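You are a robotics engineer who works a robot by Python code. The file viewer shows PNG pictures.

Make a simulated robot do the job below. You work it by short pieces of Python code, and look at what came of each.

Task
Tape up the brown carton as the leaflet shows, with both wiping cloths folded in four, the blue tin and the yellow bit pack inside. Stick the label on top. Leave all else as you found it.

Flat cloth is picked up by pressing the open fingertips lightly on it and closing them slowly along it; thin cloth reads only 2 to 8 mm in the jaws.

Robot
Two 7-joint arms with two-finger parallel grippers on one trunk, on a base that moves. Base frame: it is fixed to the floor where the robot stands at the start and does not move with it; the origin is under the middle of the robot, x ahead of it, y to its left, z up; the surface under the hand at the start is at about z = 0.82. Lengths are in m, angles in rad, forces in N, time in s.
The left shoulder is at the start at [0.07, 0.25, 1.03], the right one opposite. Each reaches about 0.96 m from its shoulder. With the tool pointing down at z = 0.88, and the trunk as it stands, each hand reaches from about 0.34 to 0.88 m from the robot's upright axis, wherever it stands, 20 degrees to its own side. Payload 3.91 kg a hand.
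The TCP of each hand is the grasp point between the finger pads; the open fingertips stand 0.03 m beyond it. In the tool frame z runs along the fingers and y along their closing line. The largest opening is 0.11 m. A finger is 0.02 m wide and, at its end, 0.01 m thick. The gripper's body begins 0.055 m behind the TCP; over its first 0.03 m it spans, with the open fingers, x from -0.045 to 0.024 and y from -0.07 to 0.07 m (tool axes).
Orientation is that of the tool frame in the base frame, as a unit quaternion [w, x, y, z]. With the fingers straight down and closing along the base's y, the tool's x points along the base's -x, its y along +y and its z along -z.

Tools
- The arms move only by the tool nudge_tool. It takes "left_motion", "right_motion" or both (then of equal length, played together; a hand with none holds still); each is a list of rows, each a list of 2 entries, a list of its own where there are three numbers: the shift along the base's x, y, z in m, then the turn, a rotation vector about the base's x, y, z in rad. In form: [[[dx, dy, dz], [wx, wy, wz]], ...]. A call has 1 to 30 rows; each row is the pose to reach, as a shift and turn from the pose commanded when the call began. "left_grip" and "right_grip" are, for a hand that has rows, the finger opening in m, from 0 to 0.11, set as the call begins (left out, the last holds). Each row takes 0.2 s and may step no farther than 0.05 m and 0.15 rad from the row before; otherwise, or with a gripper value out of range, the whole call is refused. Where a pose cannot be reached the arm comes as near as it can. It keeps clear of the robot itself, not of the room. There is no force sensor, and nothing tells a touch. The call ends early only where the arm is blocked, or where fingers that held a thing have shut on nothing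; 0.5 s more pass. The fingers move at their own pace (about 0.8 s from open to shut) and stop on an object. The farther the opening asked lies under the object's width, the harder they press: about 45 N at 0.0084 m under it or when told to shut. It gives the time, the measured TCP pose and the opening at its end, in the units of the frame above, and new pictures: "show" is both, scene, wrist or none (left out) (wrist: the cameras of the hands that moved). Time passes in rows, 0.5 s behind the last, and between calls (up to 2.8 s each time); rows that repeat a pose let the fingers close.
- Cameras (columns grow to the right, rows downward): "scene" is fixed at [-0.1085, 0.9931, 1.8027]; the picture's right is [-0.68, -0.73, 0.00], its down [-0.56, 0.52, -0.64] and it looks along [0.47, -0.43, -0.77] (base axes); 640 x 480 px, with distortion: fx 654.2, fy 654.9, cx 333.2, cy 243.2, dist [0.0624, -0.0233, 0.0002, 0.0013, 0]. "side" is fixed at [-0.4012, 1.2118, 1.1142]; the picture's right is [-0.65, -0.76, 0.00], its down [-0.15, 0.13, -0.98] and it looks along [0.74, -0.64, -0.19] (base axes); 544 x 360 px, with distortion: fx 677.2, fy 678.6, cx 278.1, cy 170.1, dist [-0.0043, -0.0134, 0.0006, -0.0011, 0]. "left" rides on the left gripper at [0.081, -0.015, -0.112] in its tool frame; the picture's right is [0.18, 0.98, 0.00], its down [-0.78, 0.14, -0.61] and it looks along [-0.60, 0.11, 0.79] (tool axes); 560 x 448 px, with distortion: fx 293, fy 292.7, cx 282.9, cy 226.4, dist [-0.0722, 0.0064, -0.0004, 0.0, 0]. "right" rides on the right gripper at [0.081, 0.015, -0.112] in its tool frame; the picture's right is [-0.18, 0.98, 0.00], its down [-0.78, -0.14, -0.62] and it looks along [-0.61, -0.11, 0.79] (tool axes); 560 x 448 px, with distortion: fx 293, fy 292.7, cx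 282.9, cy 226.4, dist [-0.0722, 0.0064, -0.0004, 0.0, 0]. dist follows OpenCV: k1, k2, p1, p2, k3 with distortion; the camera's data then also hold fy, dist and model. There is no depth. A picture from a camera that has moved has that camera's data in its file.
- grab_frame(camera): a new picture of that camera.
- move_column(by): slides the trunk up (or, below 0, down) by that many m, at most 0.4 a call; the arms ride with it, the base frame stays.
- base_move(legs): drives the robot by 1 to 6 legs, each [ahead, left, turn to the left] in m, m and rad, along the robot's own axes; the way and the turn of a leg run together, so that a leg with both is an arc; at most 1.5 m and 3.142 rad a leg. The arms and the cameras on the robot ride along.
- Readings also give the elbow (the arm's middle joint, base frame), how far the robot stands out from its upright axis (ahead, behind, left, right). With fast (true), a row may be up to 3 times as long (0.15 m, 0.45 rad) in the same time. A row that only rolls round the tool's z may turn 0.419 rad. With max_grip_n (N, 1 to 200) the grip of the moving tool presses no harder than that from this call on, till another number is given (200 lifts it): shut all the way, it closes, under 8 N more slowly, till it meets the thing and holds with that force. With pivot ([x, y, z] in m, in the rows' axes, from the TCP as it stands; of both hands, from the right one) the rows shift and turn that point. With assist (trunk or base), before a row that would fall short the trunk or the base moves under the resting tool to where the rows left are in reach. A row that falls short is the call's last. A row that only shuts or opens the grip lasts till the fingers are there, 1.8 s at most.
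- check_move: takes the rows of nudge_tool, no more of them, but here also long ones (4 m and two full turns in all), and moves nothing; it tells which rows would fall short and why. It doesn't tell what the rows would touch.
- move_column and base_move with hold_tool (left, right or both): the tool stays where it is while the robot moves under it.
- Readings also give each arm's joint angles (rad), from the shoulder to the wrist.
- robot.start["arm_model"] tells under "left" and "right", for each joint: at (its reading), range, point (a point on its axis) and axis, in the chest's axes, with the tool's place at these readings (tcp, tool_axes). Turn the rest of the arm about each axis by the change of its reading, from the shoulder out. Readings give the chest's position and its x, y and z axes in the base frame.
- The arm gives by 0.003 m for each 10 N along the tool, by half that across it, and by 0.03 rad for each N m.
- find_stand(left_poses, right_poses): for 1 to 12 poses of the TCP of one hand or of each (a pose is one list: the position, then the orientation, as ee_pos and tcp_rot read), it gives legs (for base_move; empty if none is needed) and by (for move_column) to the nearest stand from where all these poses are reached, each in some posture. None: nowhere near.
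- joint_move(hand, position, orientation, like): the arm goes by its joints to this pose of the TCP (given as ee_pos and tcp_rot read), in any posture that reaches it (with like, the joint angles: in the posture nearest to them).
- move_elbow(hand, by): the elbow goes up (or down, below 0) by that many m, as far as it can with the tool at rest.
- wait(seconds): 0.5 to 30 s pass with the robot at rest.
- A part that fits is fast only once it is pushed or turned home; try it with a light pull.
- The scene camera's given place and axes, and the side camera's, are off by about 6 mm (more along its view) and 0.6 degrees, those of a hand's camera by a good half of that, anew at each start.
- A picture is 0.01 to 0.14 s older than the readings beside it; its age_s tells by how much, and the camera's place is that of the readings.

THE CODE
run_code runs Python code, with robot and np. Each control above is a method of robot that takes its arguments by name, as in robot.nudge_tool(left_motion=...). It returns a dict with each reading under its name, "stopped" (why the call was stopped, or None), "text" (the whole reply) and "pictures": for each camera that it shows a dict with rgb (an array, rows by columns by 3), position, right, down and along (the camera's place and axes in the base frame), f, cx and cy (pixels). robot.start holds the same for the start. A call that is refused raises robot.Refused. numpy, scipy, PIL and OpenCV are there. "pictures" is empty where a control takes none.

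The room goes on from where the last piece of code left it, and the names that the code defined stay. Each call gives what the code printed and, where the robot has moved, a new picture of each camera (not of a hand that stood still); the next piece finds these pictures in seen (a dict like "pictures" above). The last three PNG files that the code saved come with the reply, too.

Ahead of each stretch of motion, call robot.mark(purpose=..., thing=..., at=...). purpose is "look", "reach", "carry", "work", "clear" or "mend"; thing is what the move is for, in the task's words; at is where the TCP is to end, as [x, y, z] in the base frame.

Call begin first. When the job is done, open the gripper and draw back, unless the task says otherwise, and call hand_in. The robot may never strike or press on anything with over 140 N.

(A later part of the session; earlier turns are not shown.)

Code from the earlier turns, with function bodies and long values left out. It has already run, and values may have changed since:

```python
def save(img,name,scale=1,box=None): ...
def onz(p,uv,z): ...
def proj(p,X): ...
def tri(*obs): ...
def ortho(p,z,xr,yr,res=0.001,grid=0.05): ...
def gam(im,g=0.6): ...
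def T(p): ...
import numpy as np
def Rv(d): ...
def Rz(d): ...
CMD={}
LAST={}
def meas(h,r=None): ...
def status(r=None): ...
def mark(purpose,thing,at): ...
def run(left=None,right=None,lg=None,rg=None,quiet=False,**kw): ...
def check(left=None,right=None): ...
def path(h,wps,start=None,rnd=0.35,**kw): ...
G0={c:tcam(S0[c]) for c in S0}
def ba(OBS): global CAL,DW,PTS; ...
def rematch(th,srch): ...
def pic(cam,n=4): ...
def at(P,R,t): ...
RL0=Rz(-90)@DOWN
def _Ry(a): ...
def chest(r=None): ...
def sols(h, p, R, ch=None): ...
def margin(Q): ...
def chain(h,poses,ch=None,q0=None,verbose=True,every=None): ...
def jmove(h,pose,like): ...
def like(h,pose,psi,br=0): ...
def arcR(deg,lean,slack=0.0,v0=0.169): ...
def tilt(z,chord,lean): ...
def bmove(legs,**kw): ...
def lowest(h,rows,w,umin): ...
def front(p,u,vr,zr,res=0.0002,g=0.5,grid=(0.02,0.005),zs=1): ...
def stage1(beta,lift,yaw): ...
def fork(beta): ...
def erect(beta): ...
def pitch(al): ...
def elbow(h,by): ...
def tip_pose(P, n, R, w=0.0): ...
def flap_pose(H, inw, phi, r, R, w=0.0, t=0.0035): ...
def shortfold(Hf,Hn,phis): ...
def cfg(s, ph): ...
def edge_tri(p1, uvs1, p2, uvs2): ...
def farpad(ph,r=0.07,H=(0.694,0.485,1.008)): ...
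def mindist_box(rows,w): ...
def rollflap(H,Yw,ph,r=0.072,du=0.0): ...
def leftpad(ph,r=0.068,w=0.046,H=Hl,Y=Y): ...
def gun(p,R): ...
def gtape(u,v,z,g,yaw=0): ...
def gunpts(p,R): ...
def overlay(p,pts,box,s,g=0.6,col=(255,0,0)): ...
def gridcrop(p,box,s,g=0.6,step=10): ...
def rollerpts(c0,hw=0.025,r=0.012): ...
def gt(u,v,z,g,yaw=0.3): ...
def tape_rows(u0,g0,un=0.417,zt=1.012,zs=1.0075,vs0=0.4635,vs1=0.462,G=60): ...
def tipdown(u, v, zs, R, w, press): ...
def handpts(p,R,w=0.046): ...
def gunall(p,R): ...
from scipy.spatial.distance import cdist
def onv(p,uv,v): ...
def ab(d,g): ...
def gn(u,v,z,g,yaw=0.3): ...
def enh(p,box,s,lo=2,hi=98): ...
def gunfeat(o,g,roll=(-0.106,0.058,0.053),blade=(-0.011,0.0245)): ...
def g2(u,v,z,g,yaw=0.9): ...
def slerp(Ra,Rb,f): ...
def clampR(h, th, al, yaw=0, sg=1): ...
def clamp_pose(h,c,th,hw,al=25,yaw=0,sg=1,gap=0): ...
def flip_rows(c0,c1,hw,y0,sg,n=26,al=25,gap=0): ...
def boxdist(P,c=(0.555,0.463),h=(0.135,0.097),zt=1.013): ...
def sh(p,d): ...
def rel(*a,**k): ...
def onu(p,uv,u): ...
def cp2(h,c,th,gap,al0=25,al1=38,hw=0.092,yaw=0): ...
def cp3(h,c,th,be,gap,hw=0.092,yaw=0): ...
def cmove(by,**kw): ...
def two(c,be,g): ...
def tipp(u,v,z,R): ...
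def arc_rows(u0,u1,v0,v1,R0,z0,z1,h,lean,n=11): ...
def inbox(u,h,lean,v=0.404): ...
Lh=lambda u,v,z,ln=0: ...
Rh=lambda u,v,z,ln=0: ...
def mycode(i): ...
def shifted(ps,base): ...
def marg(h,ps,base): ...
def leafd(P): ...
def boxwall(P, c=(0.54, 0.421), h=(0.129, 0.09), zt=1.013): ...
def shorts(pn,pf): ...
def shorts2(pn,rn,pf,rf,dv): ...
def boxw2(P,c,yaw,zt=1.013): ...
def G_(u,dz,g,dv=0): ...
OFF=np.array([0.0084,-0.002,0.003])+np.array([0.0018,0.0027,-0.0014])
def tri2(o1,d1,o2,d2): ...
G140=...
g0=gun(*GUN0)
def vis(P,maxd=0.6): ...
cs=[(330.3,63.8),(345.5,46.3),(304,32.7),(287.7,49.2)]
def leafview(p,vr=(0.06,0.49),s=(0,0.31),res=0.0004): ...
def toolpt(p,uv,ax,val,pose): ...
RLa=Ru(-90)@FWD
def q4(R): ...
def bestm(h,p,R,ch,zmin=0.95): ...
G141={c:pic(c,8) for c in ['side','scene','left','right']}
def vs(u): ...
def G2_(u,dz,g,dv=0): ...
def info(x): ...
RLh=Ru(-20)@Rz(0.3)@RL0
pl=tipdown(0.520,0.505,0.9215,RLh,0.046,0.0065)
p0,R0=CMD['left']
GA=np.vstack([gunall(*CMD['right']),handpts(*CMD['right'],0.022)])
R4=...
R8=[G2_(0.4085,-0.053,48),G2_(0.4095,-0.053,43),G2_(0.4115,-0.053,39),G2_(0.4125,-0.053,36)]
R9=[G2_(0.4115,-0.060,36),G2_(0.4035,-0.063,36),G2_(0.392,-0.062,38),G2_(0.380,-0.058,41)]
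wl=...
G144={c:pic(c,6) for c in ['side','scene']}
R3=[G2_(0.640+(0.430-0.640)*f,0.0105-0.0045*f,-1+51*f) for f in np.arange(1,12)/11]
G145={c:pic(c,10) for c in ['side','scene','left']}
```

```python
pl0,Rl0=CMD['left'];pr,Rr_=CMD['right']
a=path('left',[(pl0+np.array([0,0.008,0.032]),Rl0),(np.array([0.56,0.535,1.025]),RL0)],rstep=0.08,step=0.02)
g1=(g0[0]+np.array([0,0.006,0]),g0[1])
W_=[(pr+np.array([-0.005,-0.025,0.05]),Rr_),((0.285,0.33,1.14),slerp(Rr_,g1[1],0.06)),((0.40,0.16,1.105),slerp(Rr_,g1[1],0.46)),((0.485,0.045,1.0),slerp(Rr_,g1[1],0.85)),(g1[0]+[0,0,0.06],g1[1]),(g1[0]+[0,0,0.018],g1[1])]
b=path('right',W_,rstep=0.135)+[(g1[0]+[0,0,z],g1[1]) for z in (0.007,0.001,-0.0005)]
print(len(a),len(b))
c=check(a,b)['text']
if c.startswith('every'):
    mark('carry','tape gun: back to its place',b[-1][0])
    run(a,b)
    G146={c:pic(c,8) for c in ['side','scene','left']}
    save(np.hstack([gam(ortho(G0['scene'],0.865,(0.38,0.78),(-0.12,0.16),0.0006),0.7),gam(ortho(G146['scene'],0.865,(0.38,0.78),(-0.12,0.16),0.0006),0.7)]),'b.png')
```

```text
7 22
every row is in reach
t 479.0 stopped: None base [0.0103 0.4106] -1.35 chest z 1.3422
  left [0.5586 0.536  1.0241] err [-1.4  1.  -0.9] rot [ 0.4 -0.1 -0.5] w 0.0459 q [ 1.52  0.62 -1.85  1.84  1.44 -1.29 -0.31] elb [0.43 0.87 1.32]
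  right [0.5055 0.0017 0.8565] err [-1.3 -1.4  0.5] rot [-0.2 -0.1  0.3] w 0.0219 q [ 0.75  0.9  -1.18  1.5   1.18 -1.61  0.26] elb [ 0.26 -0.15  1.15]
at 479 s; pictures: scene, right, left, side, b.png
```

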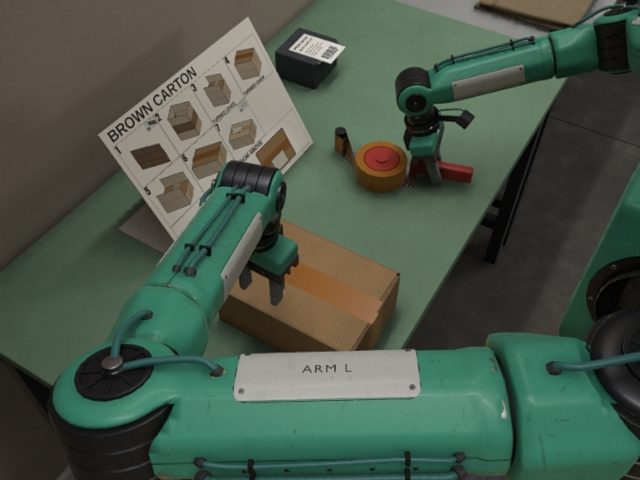

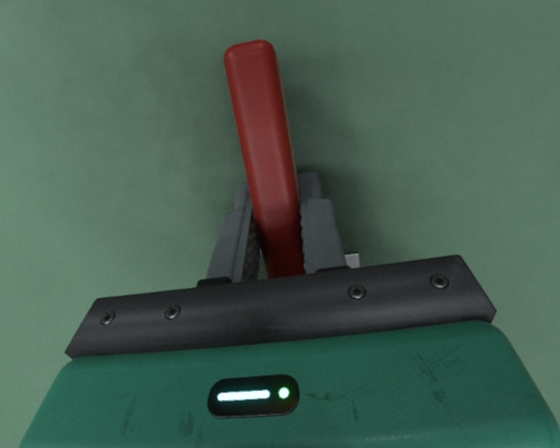

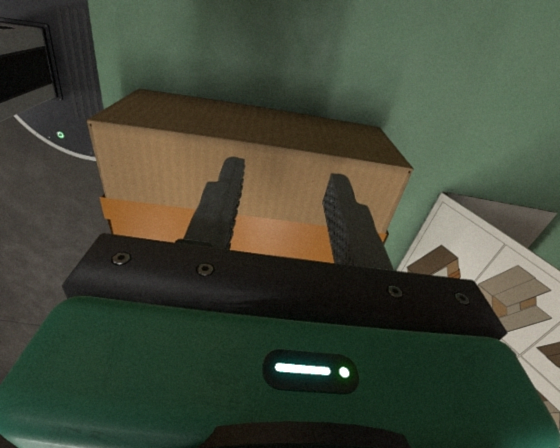

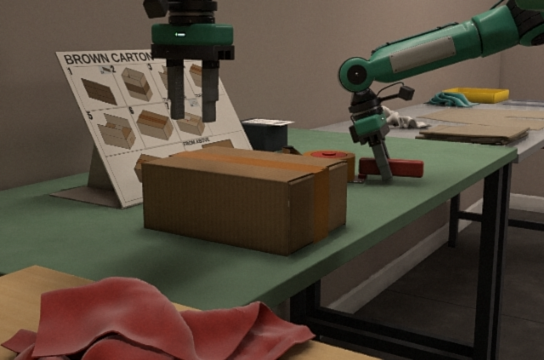

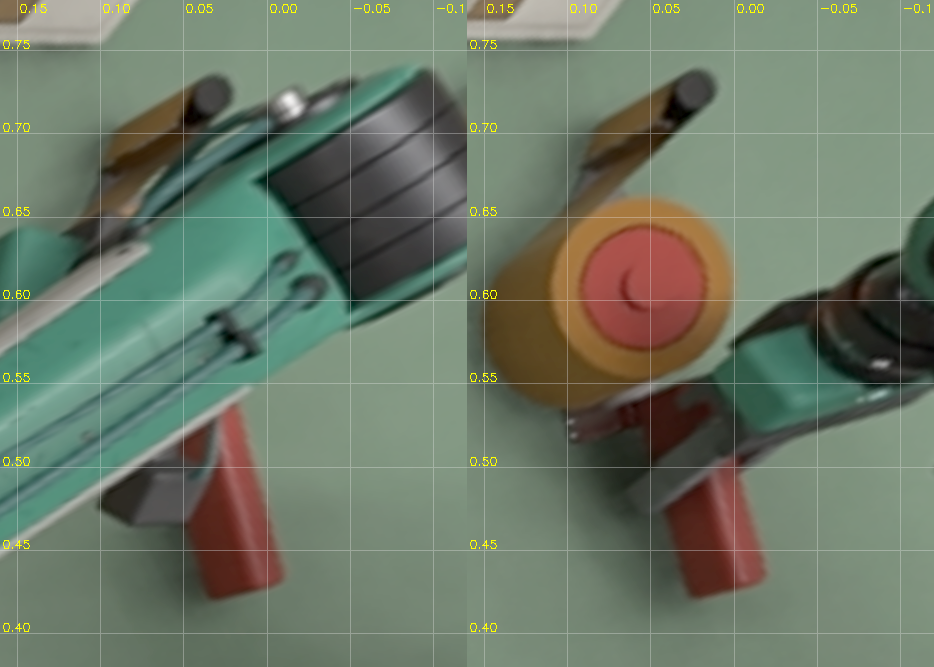

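```python
RPk=Rz(3.3)@RLa
pr,Rr_=CMD['right'];zz=Rr_[:,2]
w=[(pr-0.03*zz,Rr_),(pr-0.085*zz,slerp(Rr_,RPk,0.03)),(np.array([0.61,-0.035,0.985]),slerp(Rr_,RPk,0.45)),(np.array([0.72,-0.078,0.965]),RPk)]
b=path('right',w,rstep=0.145);print(len(b))
GL=gunall(*g1)+OFF
print([round(float(cdist(handpts(*x,0.04),GL).min()),3) for x in b])
print(check(None,b)['text'])
res=chain('right',b,q0=np.array(LAST['r']['right_joint angles']),every=5)
c_,Rc_=chest();D=np.array([0.03,-0.11,0])
ch=(c_+D,Rc_)
route=path('right',[((0.79,-0.184,0.895),RPk),((0.838,-0.181,0.891),RPk),((0.80,-0.183,0.93),RPk),((0.66,-0.05,0.99),Rz(10)@RLa),((0.50,0.25,0.985),Rz(8)@RLa),((0.475,0.392,0.96),Rv(6)@RLa),((0.475,0.392,0.937),Rv(6)@RLa),((0.44,0.392,0.94),Rv(6)@RLa),((0.42,0.30,0.99),Rv(6)@RLa)],start=(b[-1][0]+D,RPk))
chain('right',route,ch=ch,q0=res[0][0][-1],every=2);
```

```text
18
[0.014, 0.019, 0.037, 0.038, 0.043, 0.048, 0.056, 0.061, 0.067, 0.072, 0.077, 0.077, 0.068, 0.059, 0.05, 0.044, 0.038, 0.041]
every row is in reach
every row is in reach
right branch None cost 0.9 min margin 0.34 at 0
    0 [0.51 0.01 0.88] [ 0.75  0.88 -1.11  1.5   1.18 -1.67  0.26] psi 80 el [ 0.26 -0.15  1.15]
    5 [ 0.57 -0.01  0.96] [ 1.31  1.02 -1.75  1.75  1.03 -1.35  0.31] psi 100 el [ 0.29 -0.18  1.28]
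    10 [ 0.64 -0.05  0.98] [ 1.13  1.11 -1.65  1.81  0.27 -1.03  0.29] psi 100 el [ 0.25 -0.2   1.26]
    15 [ 0.7  -0.07  0.97] [ 0.9   1.06 -1.57  1.48 -0.9  -0.68  0.87] psi 105 el [ 0.24 -0.19  1.21]
    17 [ 0.72 -0.08  0.96] [ 0.85  1.   -1.52  1.3  -1.36 -0.69  1.19] psi 105 el [ 0.25 -0.17  1.19]
right branch None cost 0.9 min margin 0.47 at 26
    0 [ 0.76 -0.19  0.95] [ 0.84  0.95 -1.52  1.21 -1.4  -0.7   1.25] psi 105 el [ 0.29 -0.27  1.18]
    2 [ 0.81 -0.18  0.89] [ 0.86  0.72 -1.56  0.82 -1.58 -0.71  1.5 ] psi 105 el [ 0.34 -0.21  1.14]
    4 [ 0.79 -0.18  0.93] [ 0.89  0.84 -1.57  1.07 -1.43 -0.69  1.32] psi 105 el [ 0.32 -0.24  1.16]
    6 [ 0.74 -0.13  0.96] [ 0.87  0.96 -1.59  1.39 -1.28 -0.75  1.08] psi 105 el [ 0.29 -0.27  1.18]
    8 [ 0.69 -0.07  0.98] [ 0.87  1.04 -1.63  1.65 -1.18 -0.83  0.9 ] psi 105 el [ 0.27 -0.29  1.2 ]
    10 [ 0.64 -0.01  0.99] [ 0.79  1.03 -1.59  1.83 -1.1  -0.91  0.69] psi 100 el [ 0.26 -0.29  1.19]
    12 [0.6  0.06 0.99] [ 0.67  0.95 -1.51  1.94 -1.05 -1.01  0.48] psi 90 el [ 0.26 -0.27  1.15]
    14 [0.57 0.12 0.99] [ 0.63  0.82 -1.55  2.   -1.02 -1.16  0.33] psi 80 el [ 0.27 -0.24  1.11]
    16 [0.53 0.19 0.99] [ 0.54  0.67 -1.53  2.03 -1.05 -1.26  0.17] psi 65 el [ 0.27 -0.19  1.06]
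    18 [0.5  0.26 0.98] [ 0.39  0.48 -1.44  1.99 -1.12 -1.29  0.01] psi 45 el [ 0.25 -0.12  1.01]
    20 [0.48 0.34 0.97] [ 0.31  0.25 -1.41  1.86 -1.14 -1.37 -0.1 ] psi 29 el [ 0.23 -0.04  0.97]
    22 [0.47 0.39 0.94] [ 0.23  0.09 -1.38  1.68 -1.21 -1.38 -0.09] psi 20 el [0.2  0.03 0.95]
    24 [0.43 0.35 0.96] [ 0.14  0.19 -1.37  1.88 -1.26 -1.39 -0.17] psi 14 el [ 0.17 -0.01  0.95]
    26 [0.42 0.3  0.99] [ 0.1   0.31 -1.33  2.05 -1.26 -1.38 -0.22] psi 14 el [ 0.15 -0.06  0.96]
at 479 s; pictures: scene, side
```

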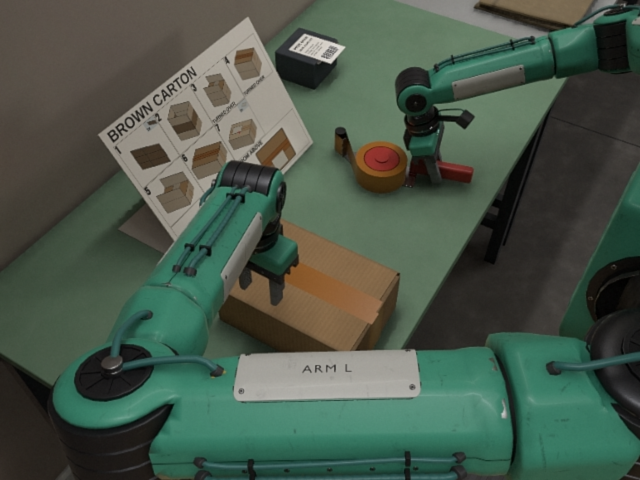

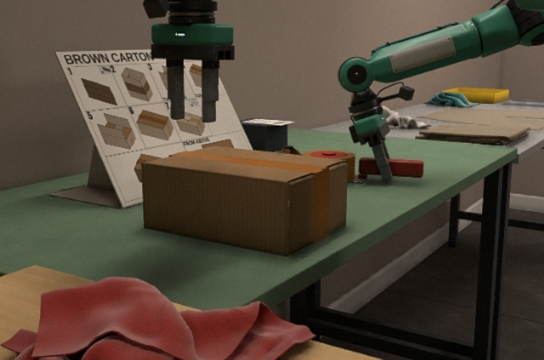

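```python
mark('clear','tape gun',b[2][0])
run(None,[(pr,Rr_)],rg=0.038,quiet=True)
mark('reach','label',b[-1][0])
run(None,b,quiet=True)
mark('reach','label',b[-1][0]+D)
r=bmove([[0.0326,-0.109,0.0]])
status()
G147={c:pic(c,8) for c in ['side','scene','left','right']}
save(gam(G147['right']['rgb'],0.7),'a.png',2)
```

```text
t 486.6 stopped: None base [0.0454 0.2986] -1.35 chest z 1.3419
  left [0.5895 0.4265 1.0243] err [-0.5  0.8 -0.6] rot [ 0.4 -0.1 -0.5] w 0.0459 q [ 1.52  0.62 -1.85  1.84  1.44 -1.3  -0.31] elb [0.46 0.76 1.32]
  right [ 0.7484 -0.1869  0.9647] err [-1.5  0.2 -0.6] rot [ 0.1 -0.4 -0.3] w 0.0378 q [ 0.62  0.98 -1.16  1.32 -1.48 -0.58  1.14] elb [ 0.25 -0.28  1.15]
t 486.6 stopped: None base [0.0454 0.2986] -1.35 chest z 1.3419
  left [0.5895 0.4265 1.0243] err [-0.5  0.8 -0.6] rot [ 0.4 -0.1 -0.5] w 0.0459 q [ 1.52  0.62 -1.85  1.84  1.44 -1.3  -0.31] elb [0.46 0.76 1.32]
  right [ 0.7484 -0.1869  0.9647] err [-1.5  0.2 -0.6] rot [ 0.1 -0.4 -0.3] w 0.0378 q [ 0.62  0.98 -1.16  1.32 -1.48 -0.58  1.14] elb [ 0.25 -0.28  1.15]
at 487 s; pictures: scene, right, left, side, a.png
```

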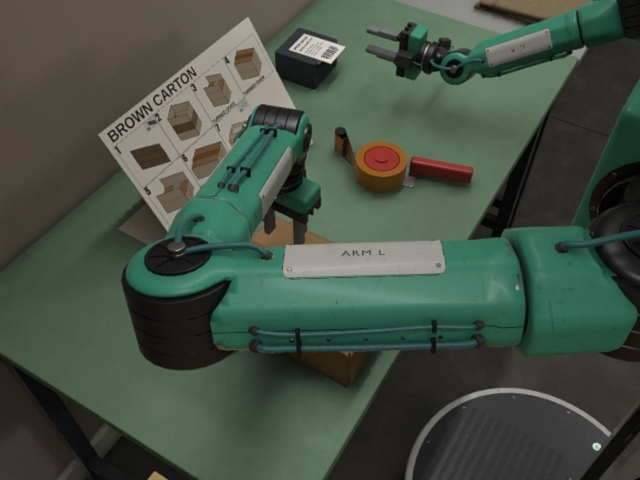

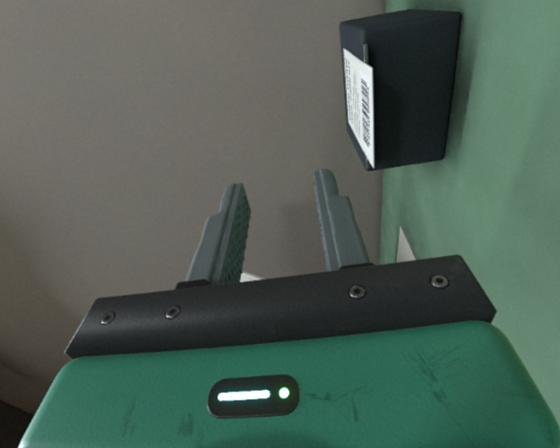

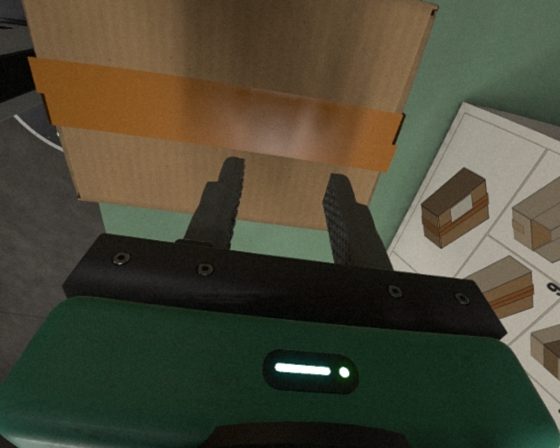

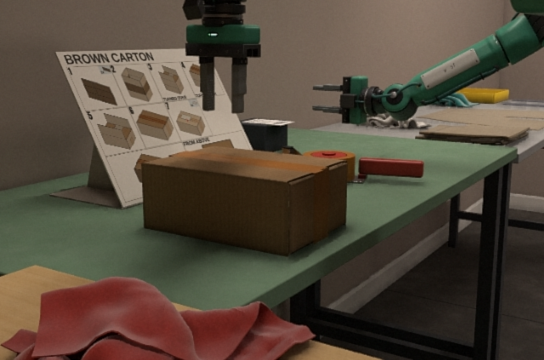

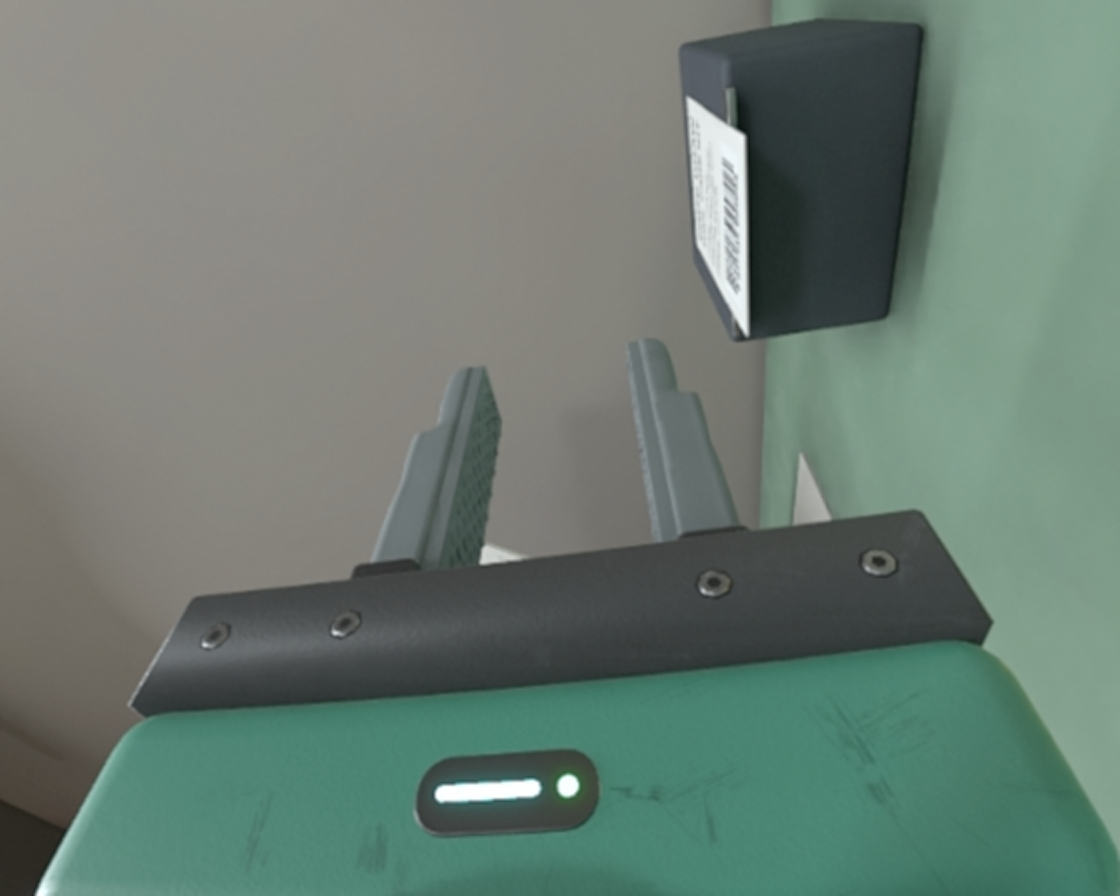

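```python
R1_=G147['right']
print(tri((R1_,(373,67)),(G147['scene'],cs[1])),tri((R1_,(374.5,167)),(G147['scene'],cs[0])))
b=path('right',[((0.772,-0.185,0.91),RPk),((0.80,-0.183,0.892),RPk)],step=0.03)
c=check(None,b)['text']
mark('reach','label',b[-1][0])
run(None,b,rg=0.026)
G148={c:pic(c,8) for c in ['right']}
save(np.hstack([gridcrop(G147['right'],(330,30,400,185),6,g=0.7),gridcrop(G148['right'],(230,30,330,185),6,g=0.7)]),'a.png')
```

```text
(array([ 0.8558, -0.2207,  0.894 ]), [0.0018, 0.0018]) (array([ 0.853 , -0.1445,  0.8921]), [0.0026, 0.0026])
every row is in reach
t 488.7 stopped: None base [0.0453 0.2988] -1.35 chest z 1.3419
  left [0.5896 0.427  1.0242] err [-0.4  1.3 -0.7] rot [ 0.4 -0.1 -0.5] w 0.0459 q [ 1.52  0.62 -1.85  1.84  1.44 -1.3  -0.31] elb [0.46 0.76 1.32]
  right [ 0.799  -0.1828  0.8915] err [-1.   0.2 -0.5] rot [ 0.1 -0.4 -0.3] w 0.0258 q [ 0.71  0.74 -1.27  0.89 -1.75 -0.63  1.46] elb [ 0.31 -0.21  1.11]
at 489 s; pictures: scene, right, side, a.png
```

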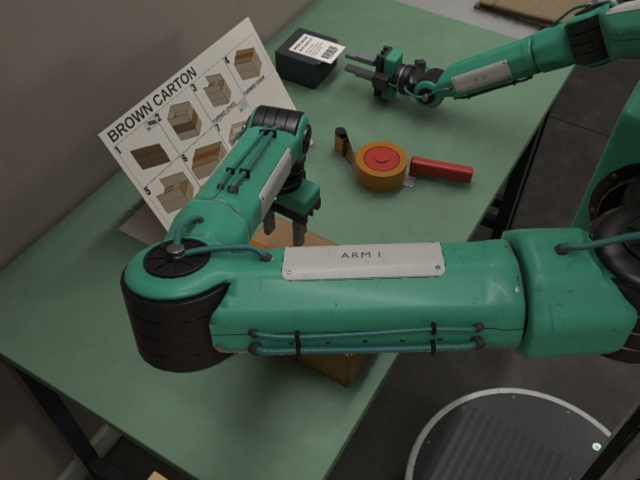

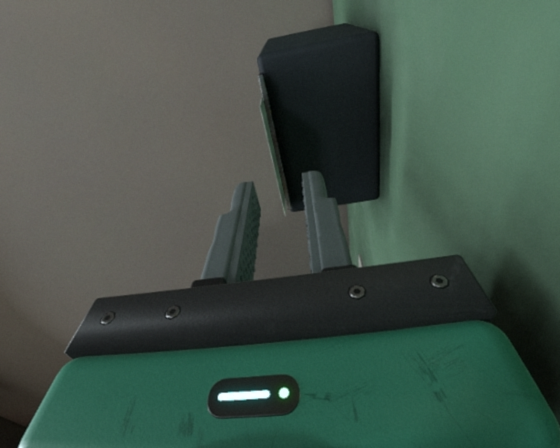

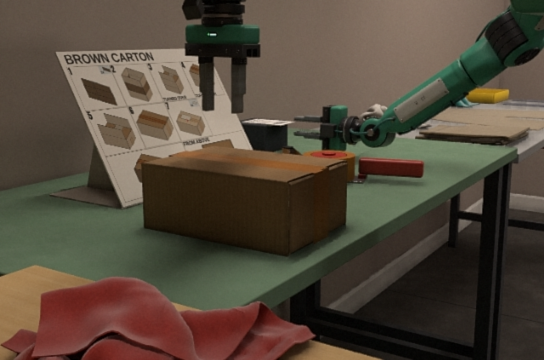

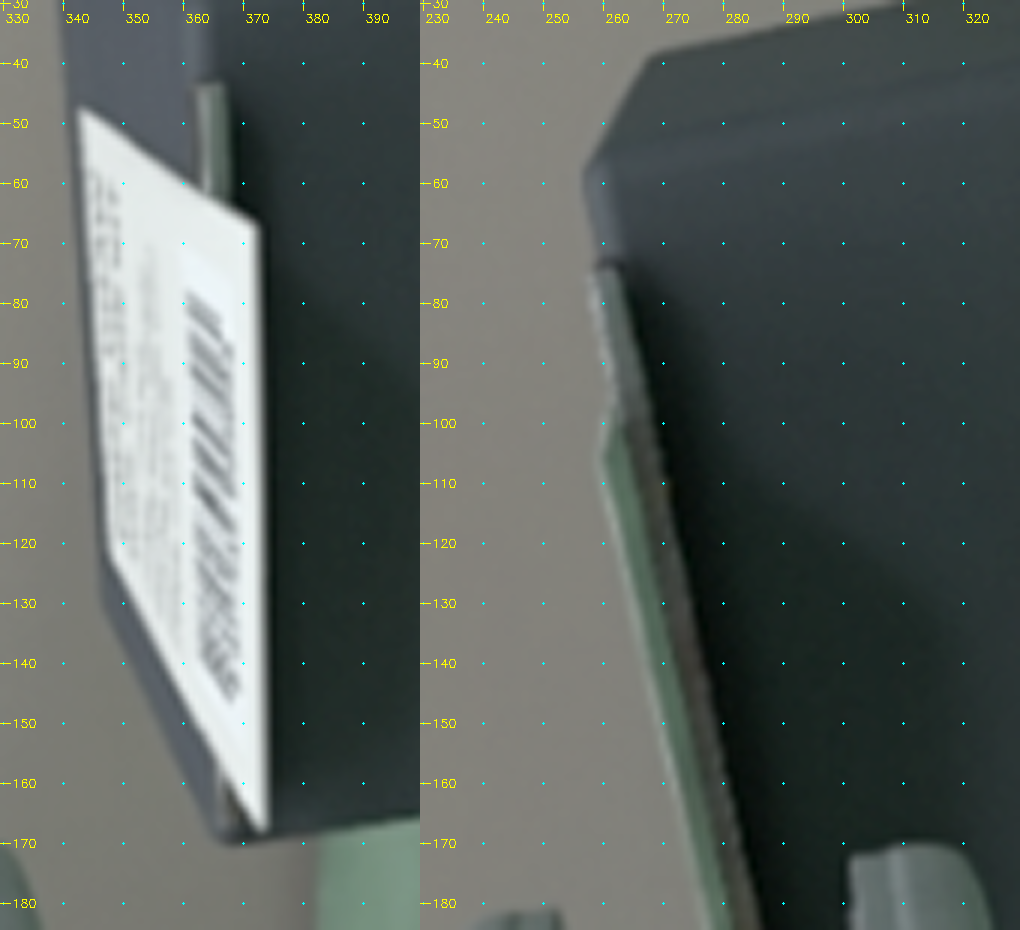

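```python
R2_=G148['right']
save(gridcrop(R2_,(255,170,325,230),12,g=0.6),'a.png')
Pa=tri((R1_,(372.7,67)),(R2_,(259.5,106)));Pb=tri((R1_,(374,168.5)),(R2_,(283.5,215)));print(Pa,Pb)
print('lip',tri((R1_,(366.5,43.5)),(R2_,(260.5,73.5))))
print('far corners',[onz(R1_,uv,(Pa[0][2]+Pb[0][2])/2).round(4) for uv in [(342.5,47),(347,121.5)]])
print('mid',(Pa[0]+Pb[0])/2,np.degrees(np.arctan2(*(Pb[0]-Pa[0])[1::-1]))-90)
```

```text
(array([ 0.8549, -0.2214,  0.8959]), [0.0006, 0.0006]) (array([ 0.8505, -0.1468,  0.8956]), [0.0004, 0.0004])
lip (array([ 0.8797, -0.232 ,  0.8944]), [0.0003, 0.0003])
far corners [array([ 0.9848, -0.2141,  0.8958]), array([ 0.9804, -0.1354,  0.8958])]
mid [ 0.8527 -0.1841  0.8958] 3.3119347082648574
at 489 s; pictures: a.png
```

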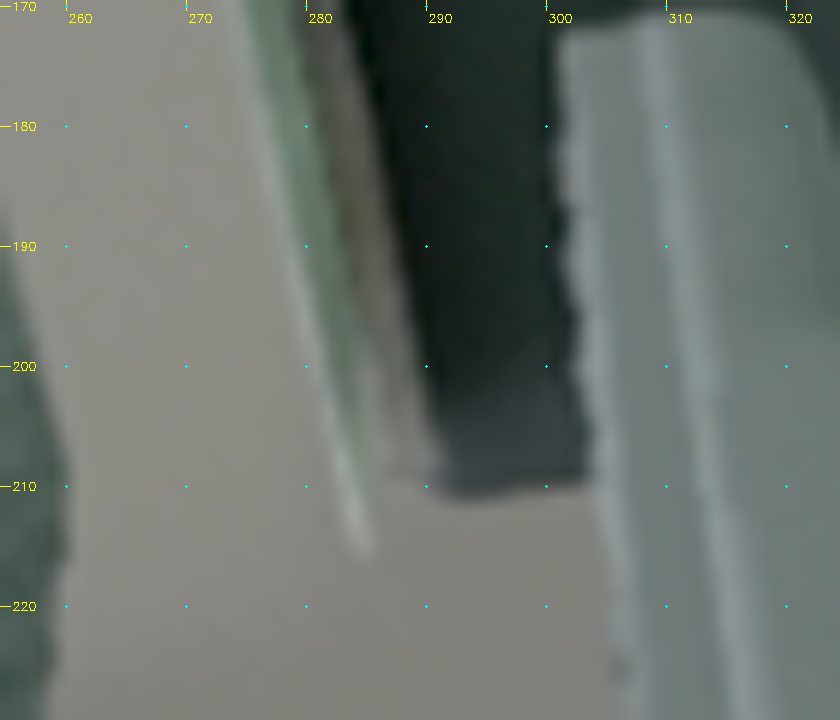

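```python
tp,tR=meas('right')
print(proj(R2_,[tp+tR@np.array([0.01,s*0.0129,0.03]) for s in(-1,1)]))
E=np.array([0.8527,-0.1841,0.8956]);eu3=Rz(3.3)@np.array([1,0,0.])
RPk2=Rz(3.5)@Rv(0.3)@RLa
pk=E-0.0155*eu3+np.array([0.001,0,0.0003])
b=[(pk-0.02*eu3,RPk2),(pk-0.005*eu3,RPk2),(pk,RPk2)]
mark('reach','label',pk)
run(None,b)
G149={c:pic(c,6) for c in ['right']}
save(gridcrop(G149['right'],(200,60,380,280),5,g=0.6),'a.png')
```

```text
[[253.1983 179.0135]
 [300.4621 171.4986]]
t 489.8 stopped: None base [0.0453 0.2988] -1.35 chest z 1.3417
  left [0.5895 0.4269 1.0242] err [-0.5  1.2 -0.7] rot [ 0.4 -0.1 -0.5] w 0.0459 q [ 1.52  0.62 -1.85  1.85  1.44 -1.3  -0.31] elb [0.46 0.76 1.32]
  right [ 0.8369 -0.185   0.8949] err [-1.3 -0.  -1. ] rot [-0.2 -0.3 -0.5] w 0.0258 q [ 0.8   0.65 -1.34  0.7  -1.83 -0.62  1.61] elb [ 0.34 -0.18  1.12]
at 490 s; pictures: scene, right, side, a.png
```

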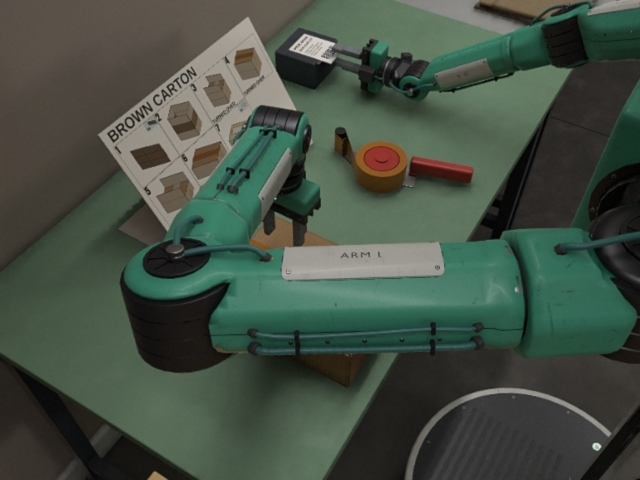

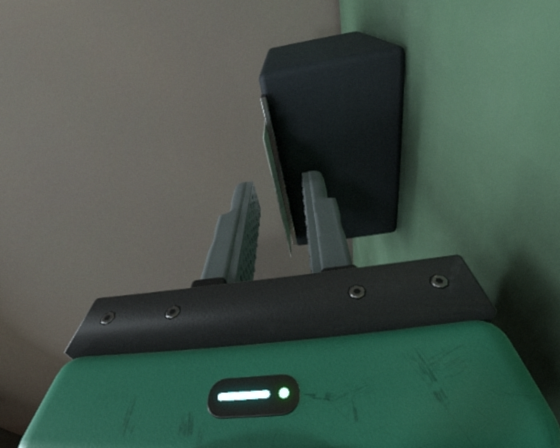

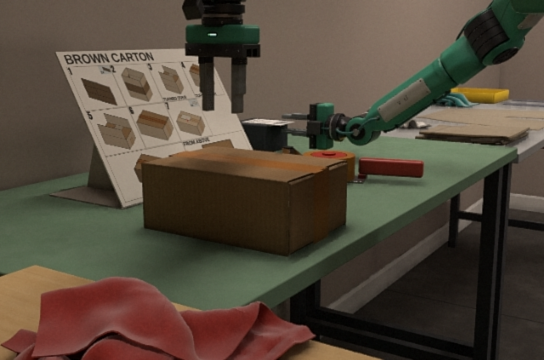

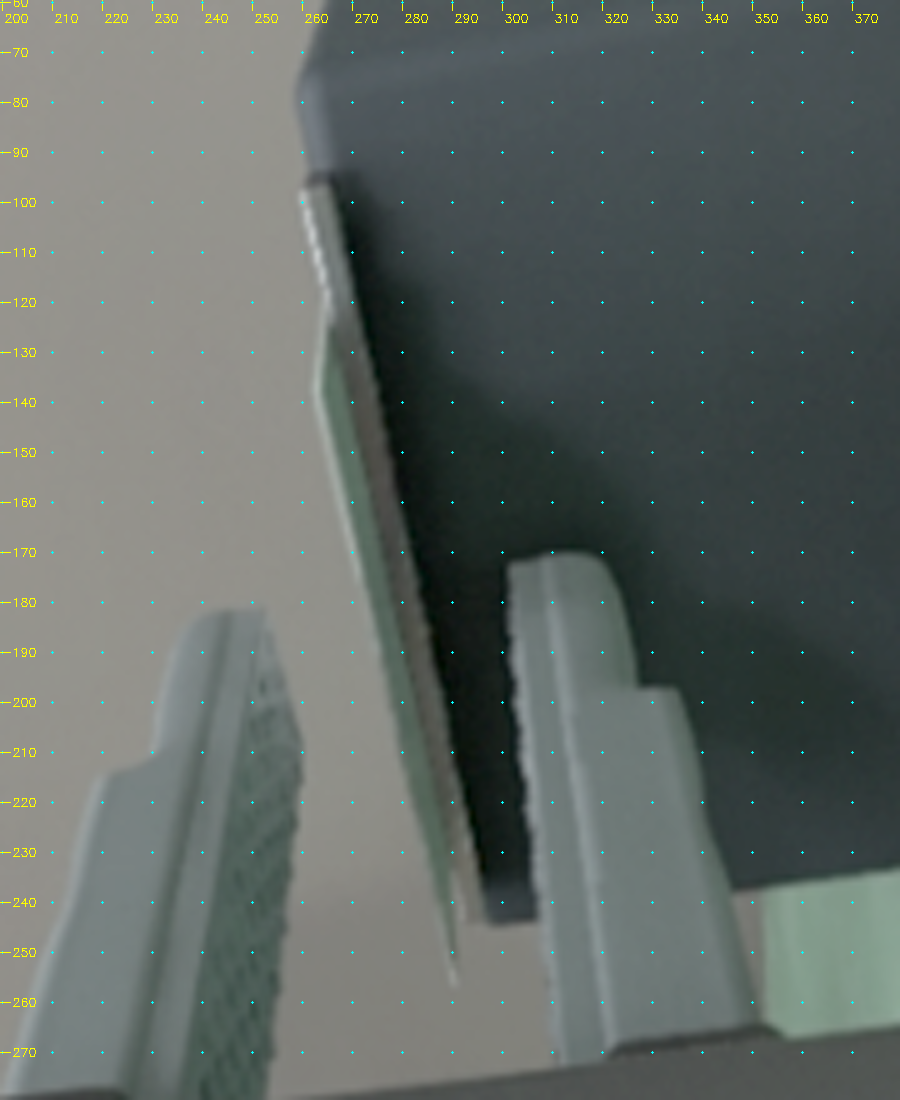

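```python
R3_=G149['right'];tp,tR=meas('right')
Pa=tri((R1_,(372.7,67)),(R3_,(262.7,138.5)))[0];Pb=tri((R1_,(374,168.5)),(R3_,(290.3,256.5)))[0]
print(Pa,Pb,tR.T@((Pa+Pb)/2-tp))
pk=CMD['right'][0]+np.array([0.0008,0,0.0008])
mark('work','label',pk)
run(None,[(pk,RPk2)],rg=0.0,max_grip_n=40)
G150={c:pic(c,4) for c in ['right','scene']}
b=[(pk-d*eu3+np.array([0,0,z]),RPk2) for d,z in [(0.004,0.0003),(0.010,0.001),(0.02,0.003)]]
run(None,b)
G151={c:pic(c,8) for c in ['right','scene','side']}
save(np.hstack([gridcrop(G150['right'],(200,20,420,280),4,g=0.6),gridcrop(G151['right'],(200,20,420,280),4,g=0.6)]),'a.png')
save(np.hstack([gridcrop(G150['scene'],(270,20,380,95),7,g=0.7),gridcrop(G151['scene'],(270,20,380,95),7,g=0.7)]),'b.png')
```

```text
[ 0.8536 -0.2217  0.8961] [ 0.852  -0.1458  0.8954] [-0.0004 -0.0008  0.0159]
t 490.6 stopped: None base [0.0453 0.2988] -1.35 chest z 1.3418
  left [0.5894 0.4275 1.0244] err [-0.7  1.8 -0.5] rot [ 0.4 -0.1 -0.5] w 0.0459 q [ 1.52  0.62 -1.85  1.84  1.44 -1.3  -0.31] elb [0.46 0.76 1.32]
  right [ 0.8377 -0.1853  0.8963] err [-1.4 -0.3 -0.4] rot [-0.2 -0.3 -0.5] w 0.0003 q [ 0.81  0.65 -1.34  0.7  -1.84 -0.62  1.61] elb [ 0.34 -0.18  1.12]
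t 491.7 stopped: None base [0.0454 0.2988] -1.35 chest z 1.3419
  left [0.59   0.4272 1.0242] err [-0.   1.5 -0.7] rot [ 0.4 -0.1 -0.5] w 0.0459 q [ 1.52  0.62 -1.85  1.84  1.44 -1.3  -0.31] elb [0.46 0.76 1.32]
  right [ 0.8184 -0.1865  0.899 ] err [-0.7 -0.3 -0.7] rot [-0.1 -0.2 -0.5] w 0.0003 q [ 0.76  0.71 -1.29  0.83 -1.78 -0.61  1.52] elb [ 0.32 -0.2   1.12]
at 492 s; pictures: scene, right, side, a.png, b.png
```

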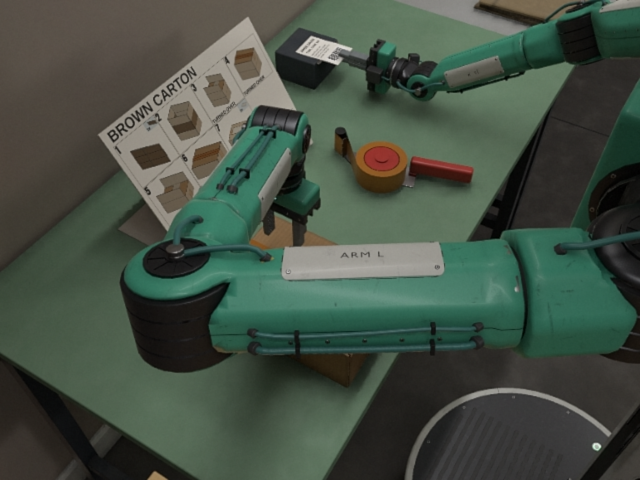

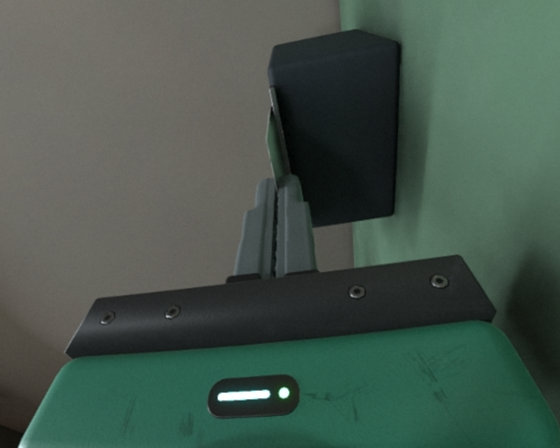

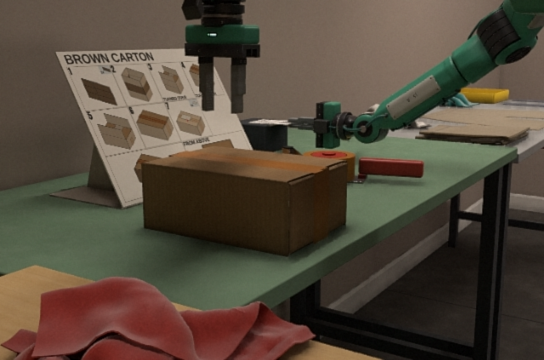

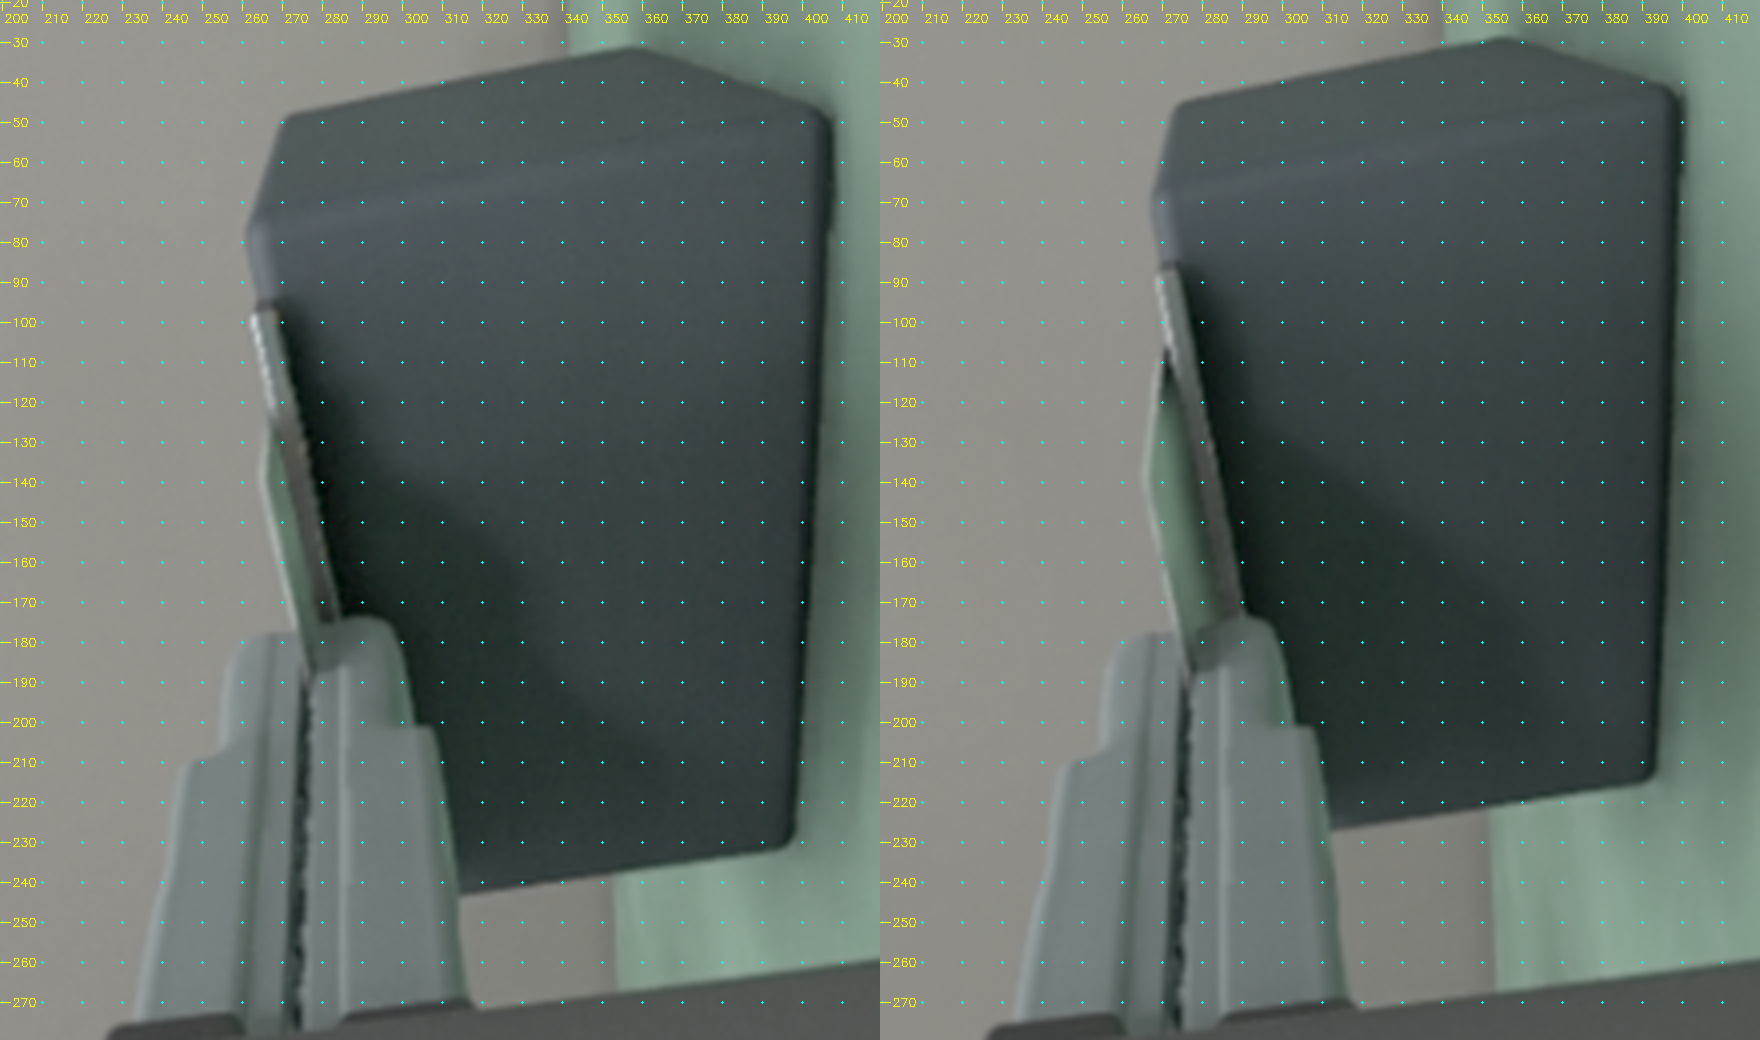

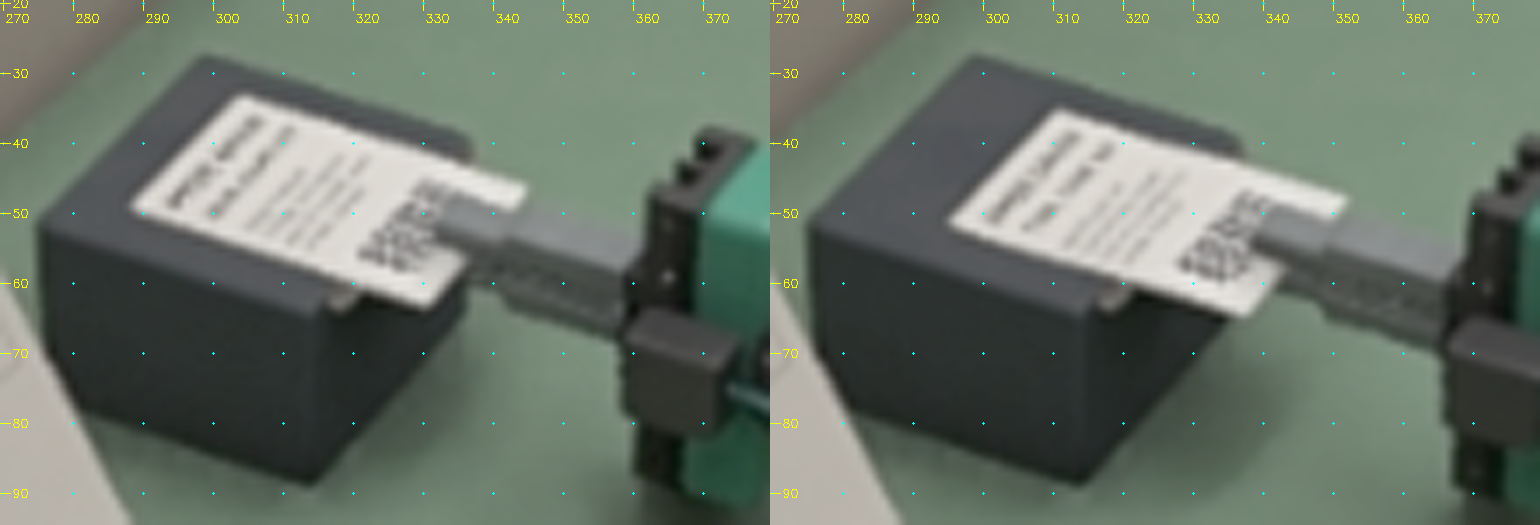

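```python
TH=9.5;RPl=Rz(0.3)@Rv(TH)@RLa
pr,Rr_=CMD['right']
hov=np.array([0.473,0.3925,0.968])
b=path('right',[(pr+np.array([-0.03,-0.001,0.025]),Rr_),((0.68,-0.09,0.98),Rz(5)@RLa),((0.52,0.20,0.99),Rz(6)@Rv(4)@RLa),((0.476,0.35,0.988),Rz(2)@Rv(8)@RLa),(hov,RPl)],step=0.045)
print(len(b))
def labelpts(p,R): return np.array([p+R@np.array([x,0,z]) for x in(-0.0395,0,0.0395) for z in(0.015,0.073,0.131)])
A=handpts(*CMD['left'],0.046)
print([(round(float(cdist(A,np.vstack([handpts(*x,0),labelpts(*x)])).min()),3),round(float(np.min(leafd(labelpts(*x)))),3)) for x in b])
c=check(None,b)['text']
if c.startswith('every'):
    mark('carry','label',hov)
    run(None,b)
    G152={c:pic(c,8) for c in ['right','scene','side','left']}
    save(np.hstack([gam(G152['left']['rgb'],0.6),gam(G152['right']['rgb'],0.6)]),'a.png',1.5)
    save(gridcrop(G152['side'],(190,90,400,220),7,g=0.6),'b.png')
```

```text
18
[(0.539, 0.216), (0.517, 0.195), (0.487, 0.165), (0.459, 0.138), (0.428, 0.115), (0.393, 0.1), (0.355, 0.095), (0.318, 0.108), (0.28, 0.123), (0.243, 0.138), (0.207, 0.156), (0.173, 0.174), (0.141, 0.189), (0.111, 0.2), (0.077, 0.21), (0.042, 0.22), (0.031, 0.22), (0.04, 0.217)]
every row is in reach
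t 496.4 stopped: None base [0.0453 0.2988] -1.35 chest z 1.3419
  left [0.5895 0.4286 1.024 ] err [-0.5  2.9 -0.9] rot [ 0.3 -0.  -0.5] w 0.0459 q [ 1.52  0.62 -1.85  1.84  1.44 -1.29 -0.32] elb [0.46 0.76 1.32]
  right [0.4719 0.3924 0.967 ] err [-1.1 -0.1 -1. ] rot [-0.2 -0.4 -0.2] w 0.0003 q [ 0.27  0.09 -1.39  1.78 -1.1  -1.44 -0.19] elb [0.22 0.03 0.96]
at 496 s; pictures: scene, right, side, a.png, b.png
```

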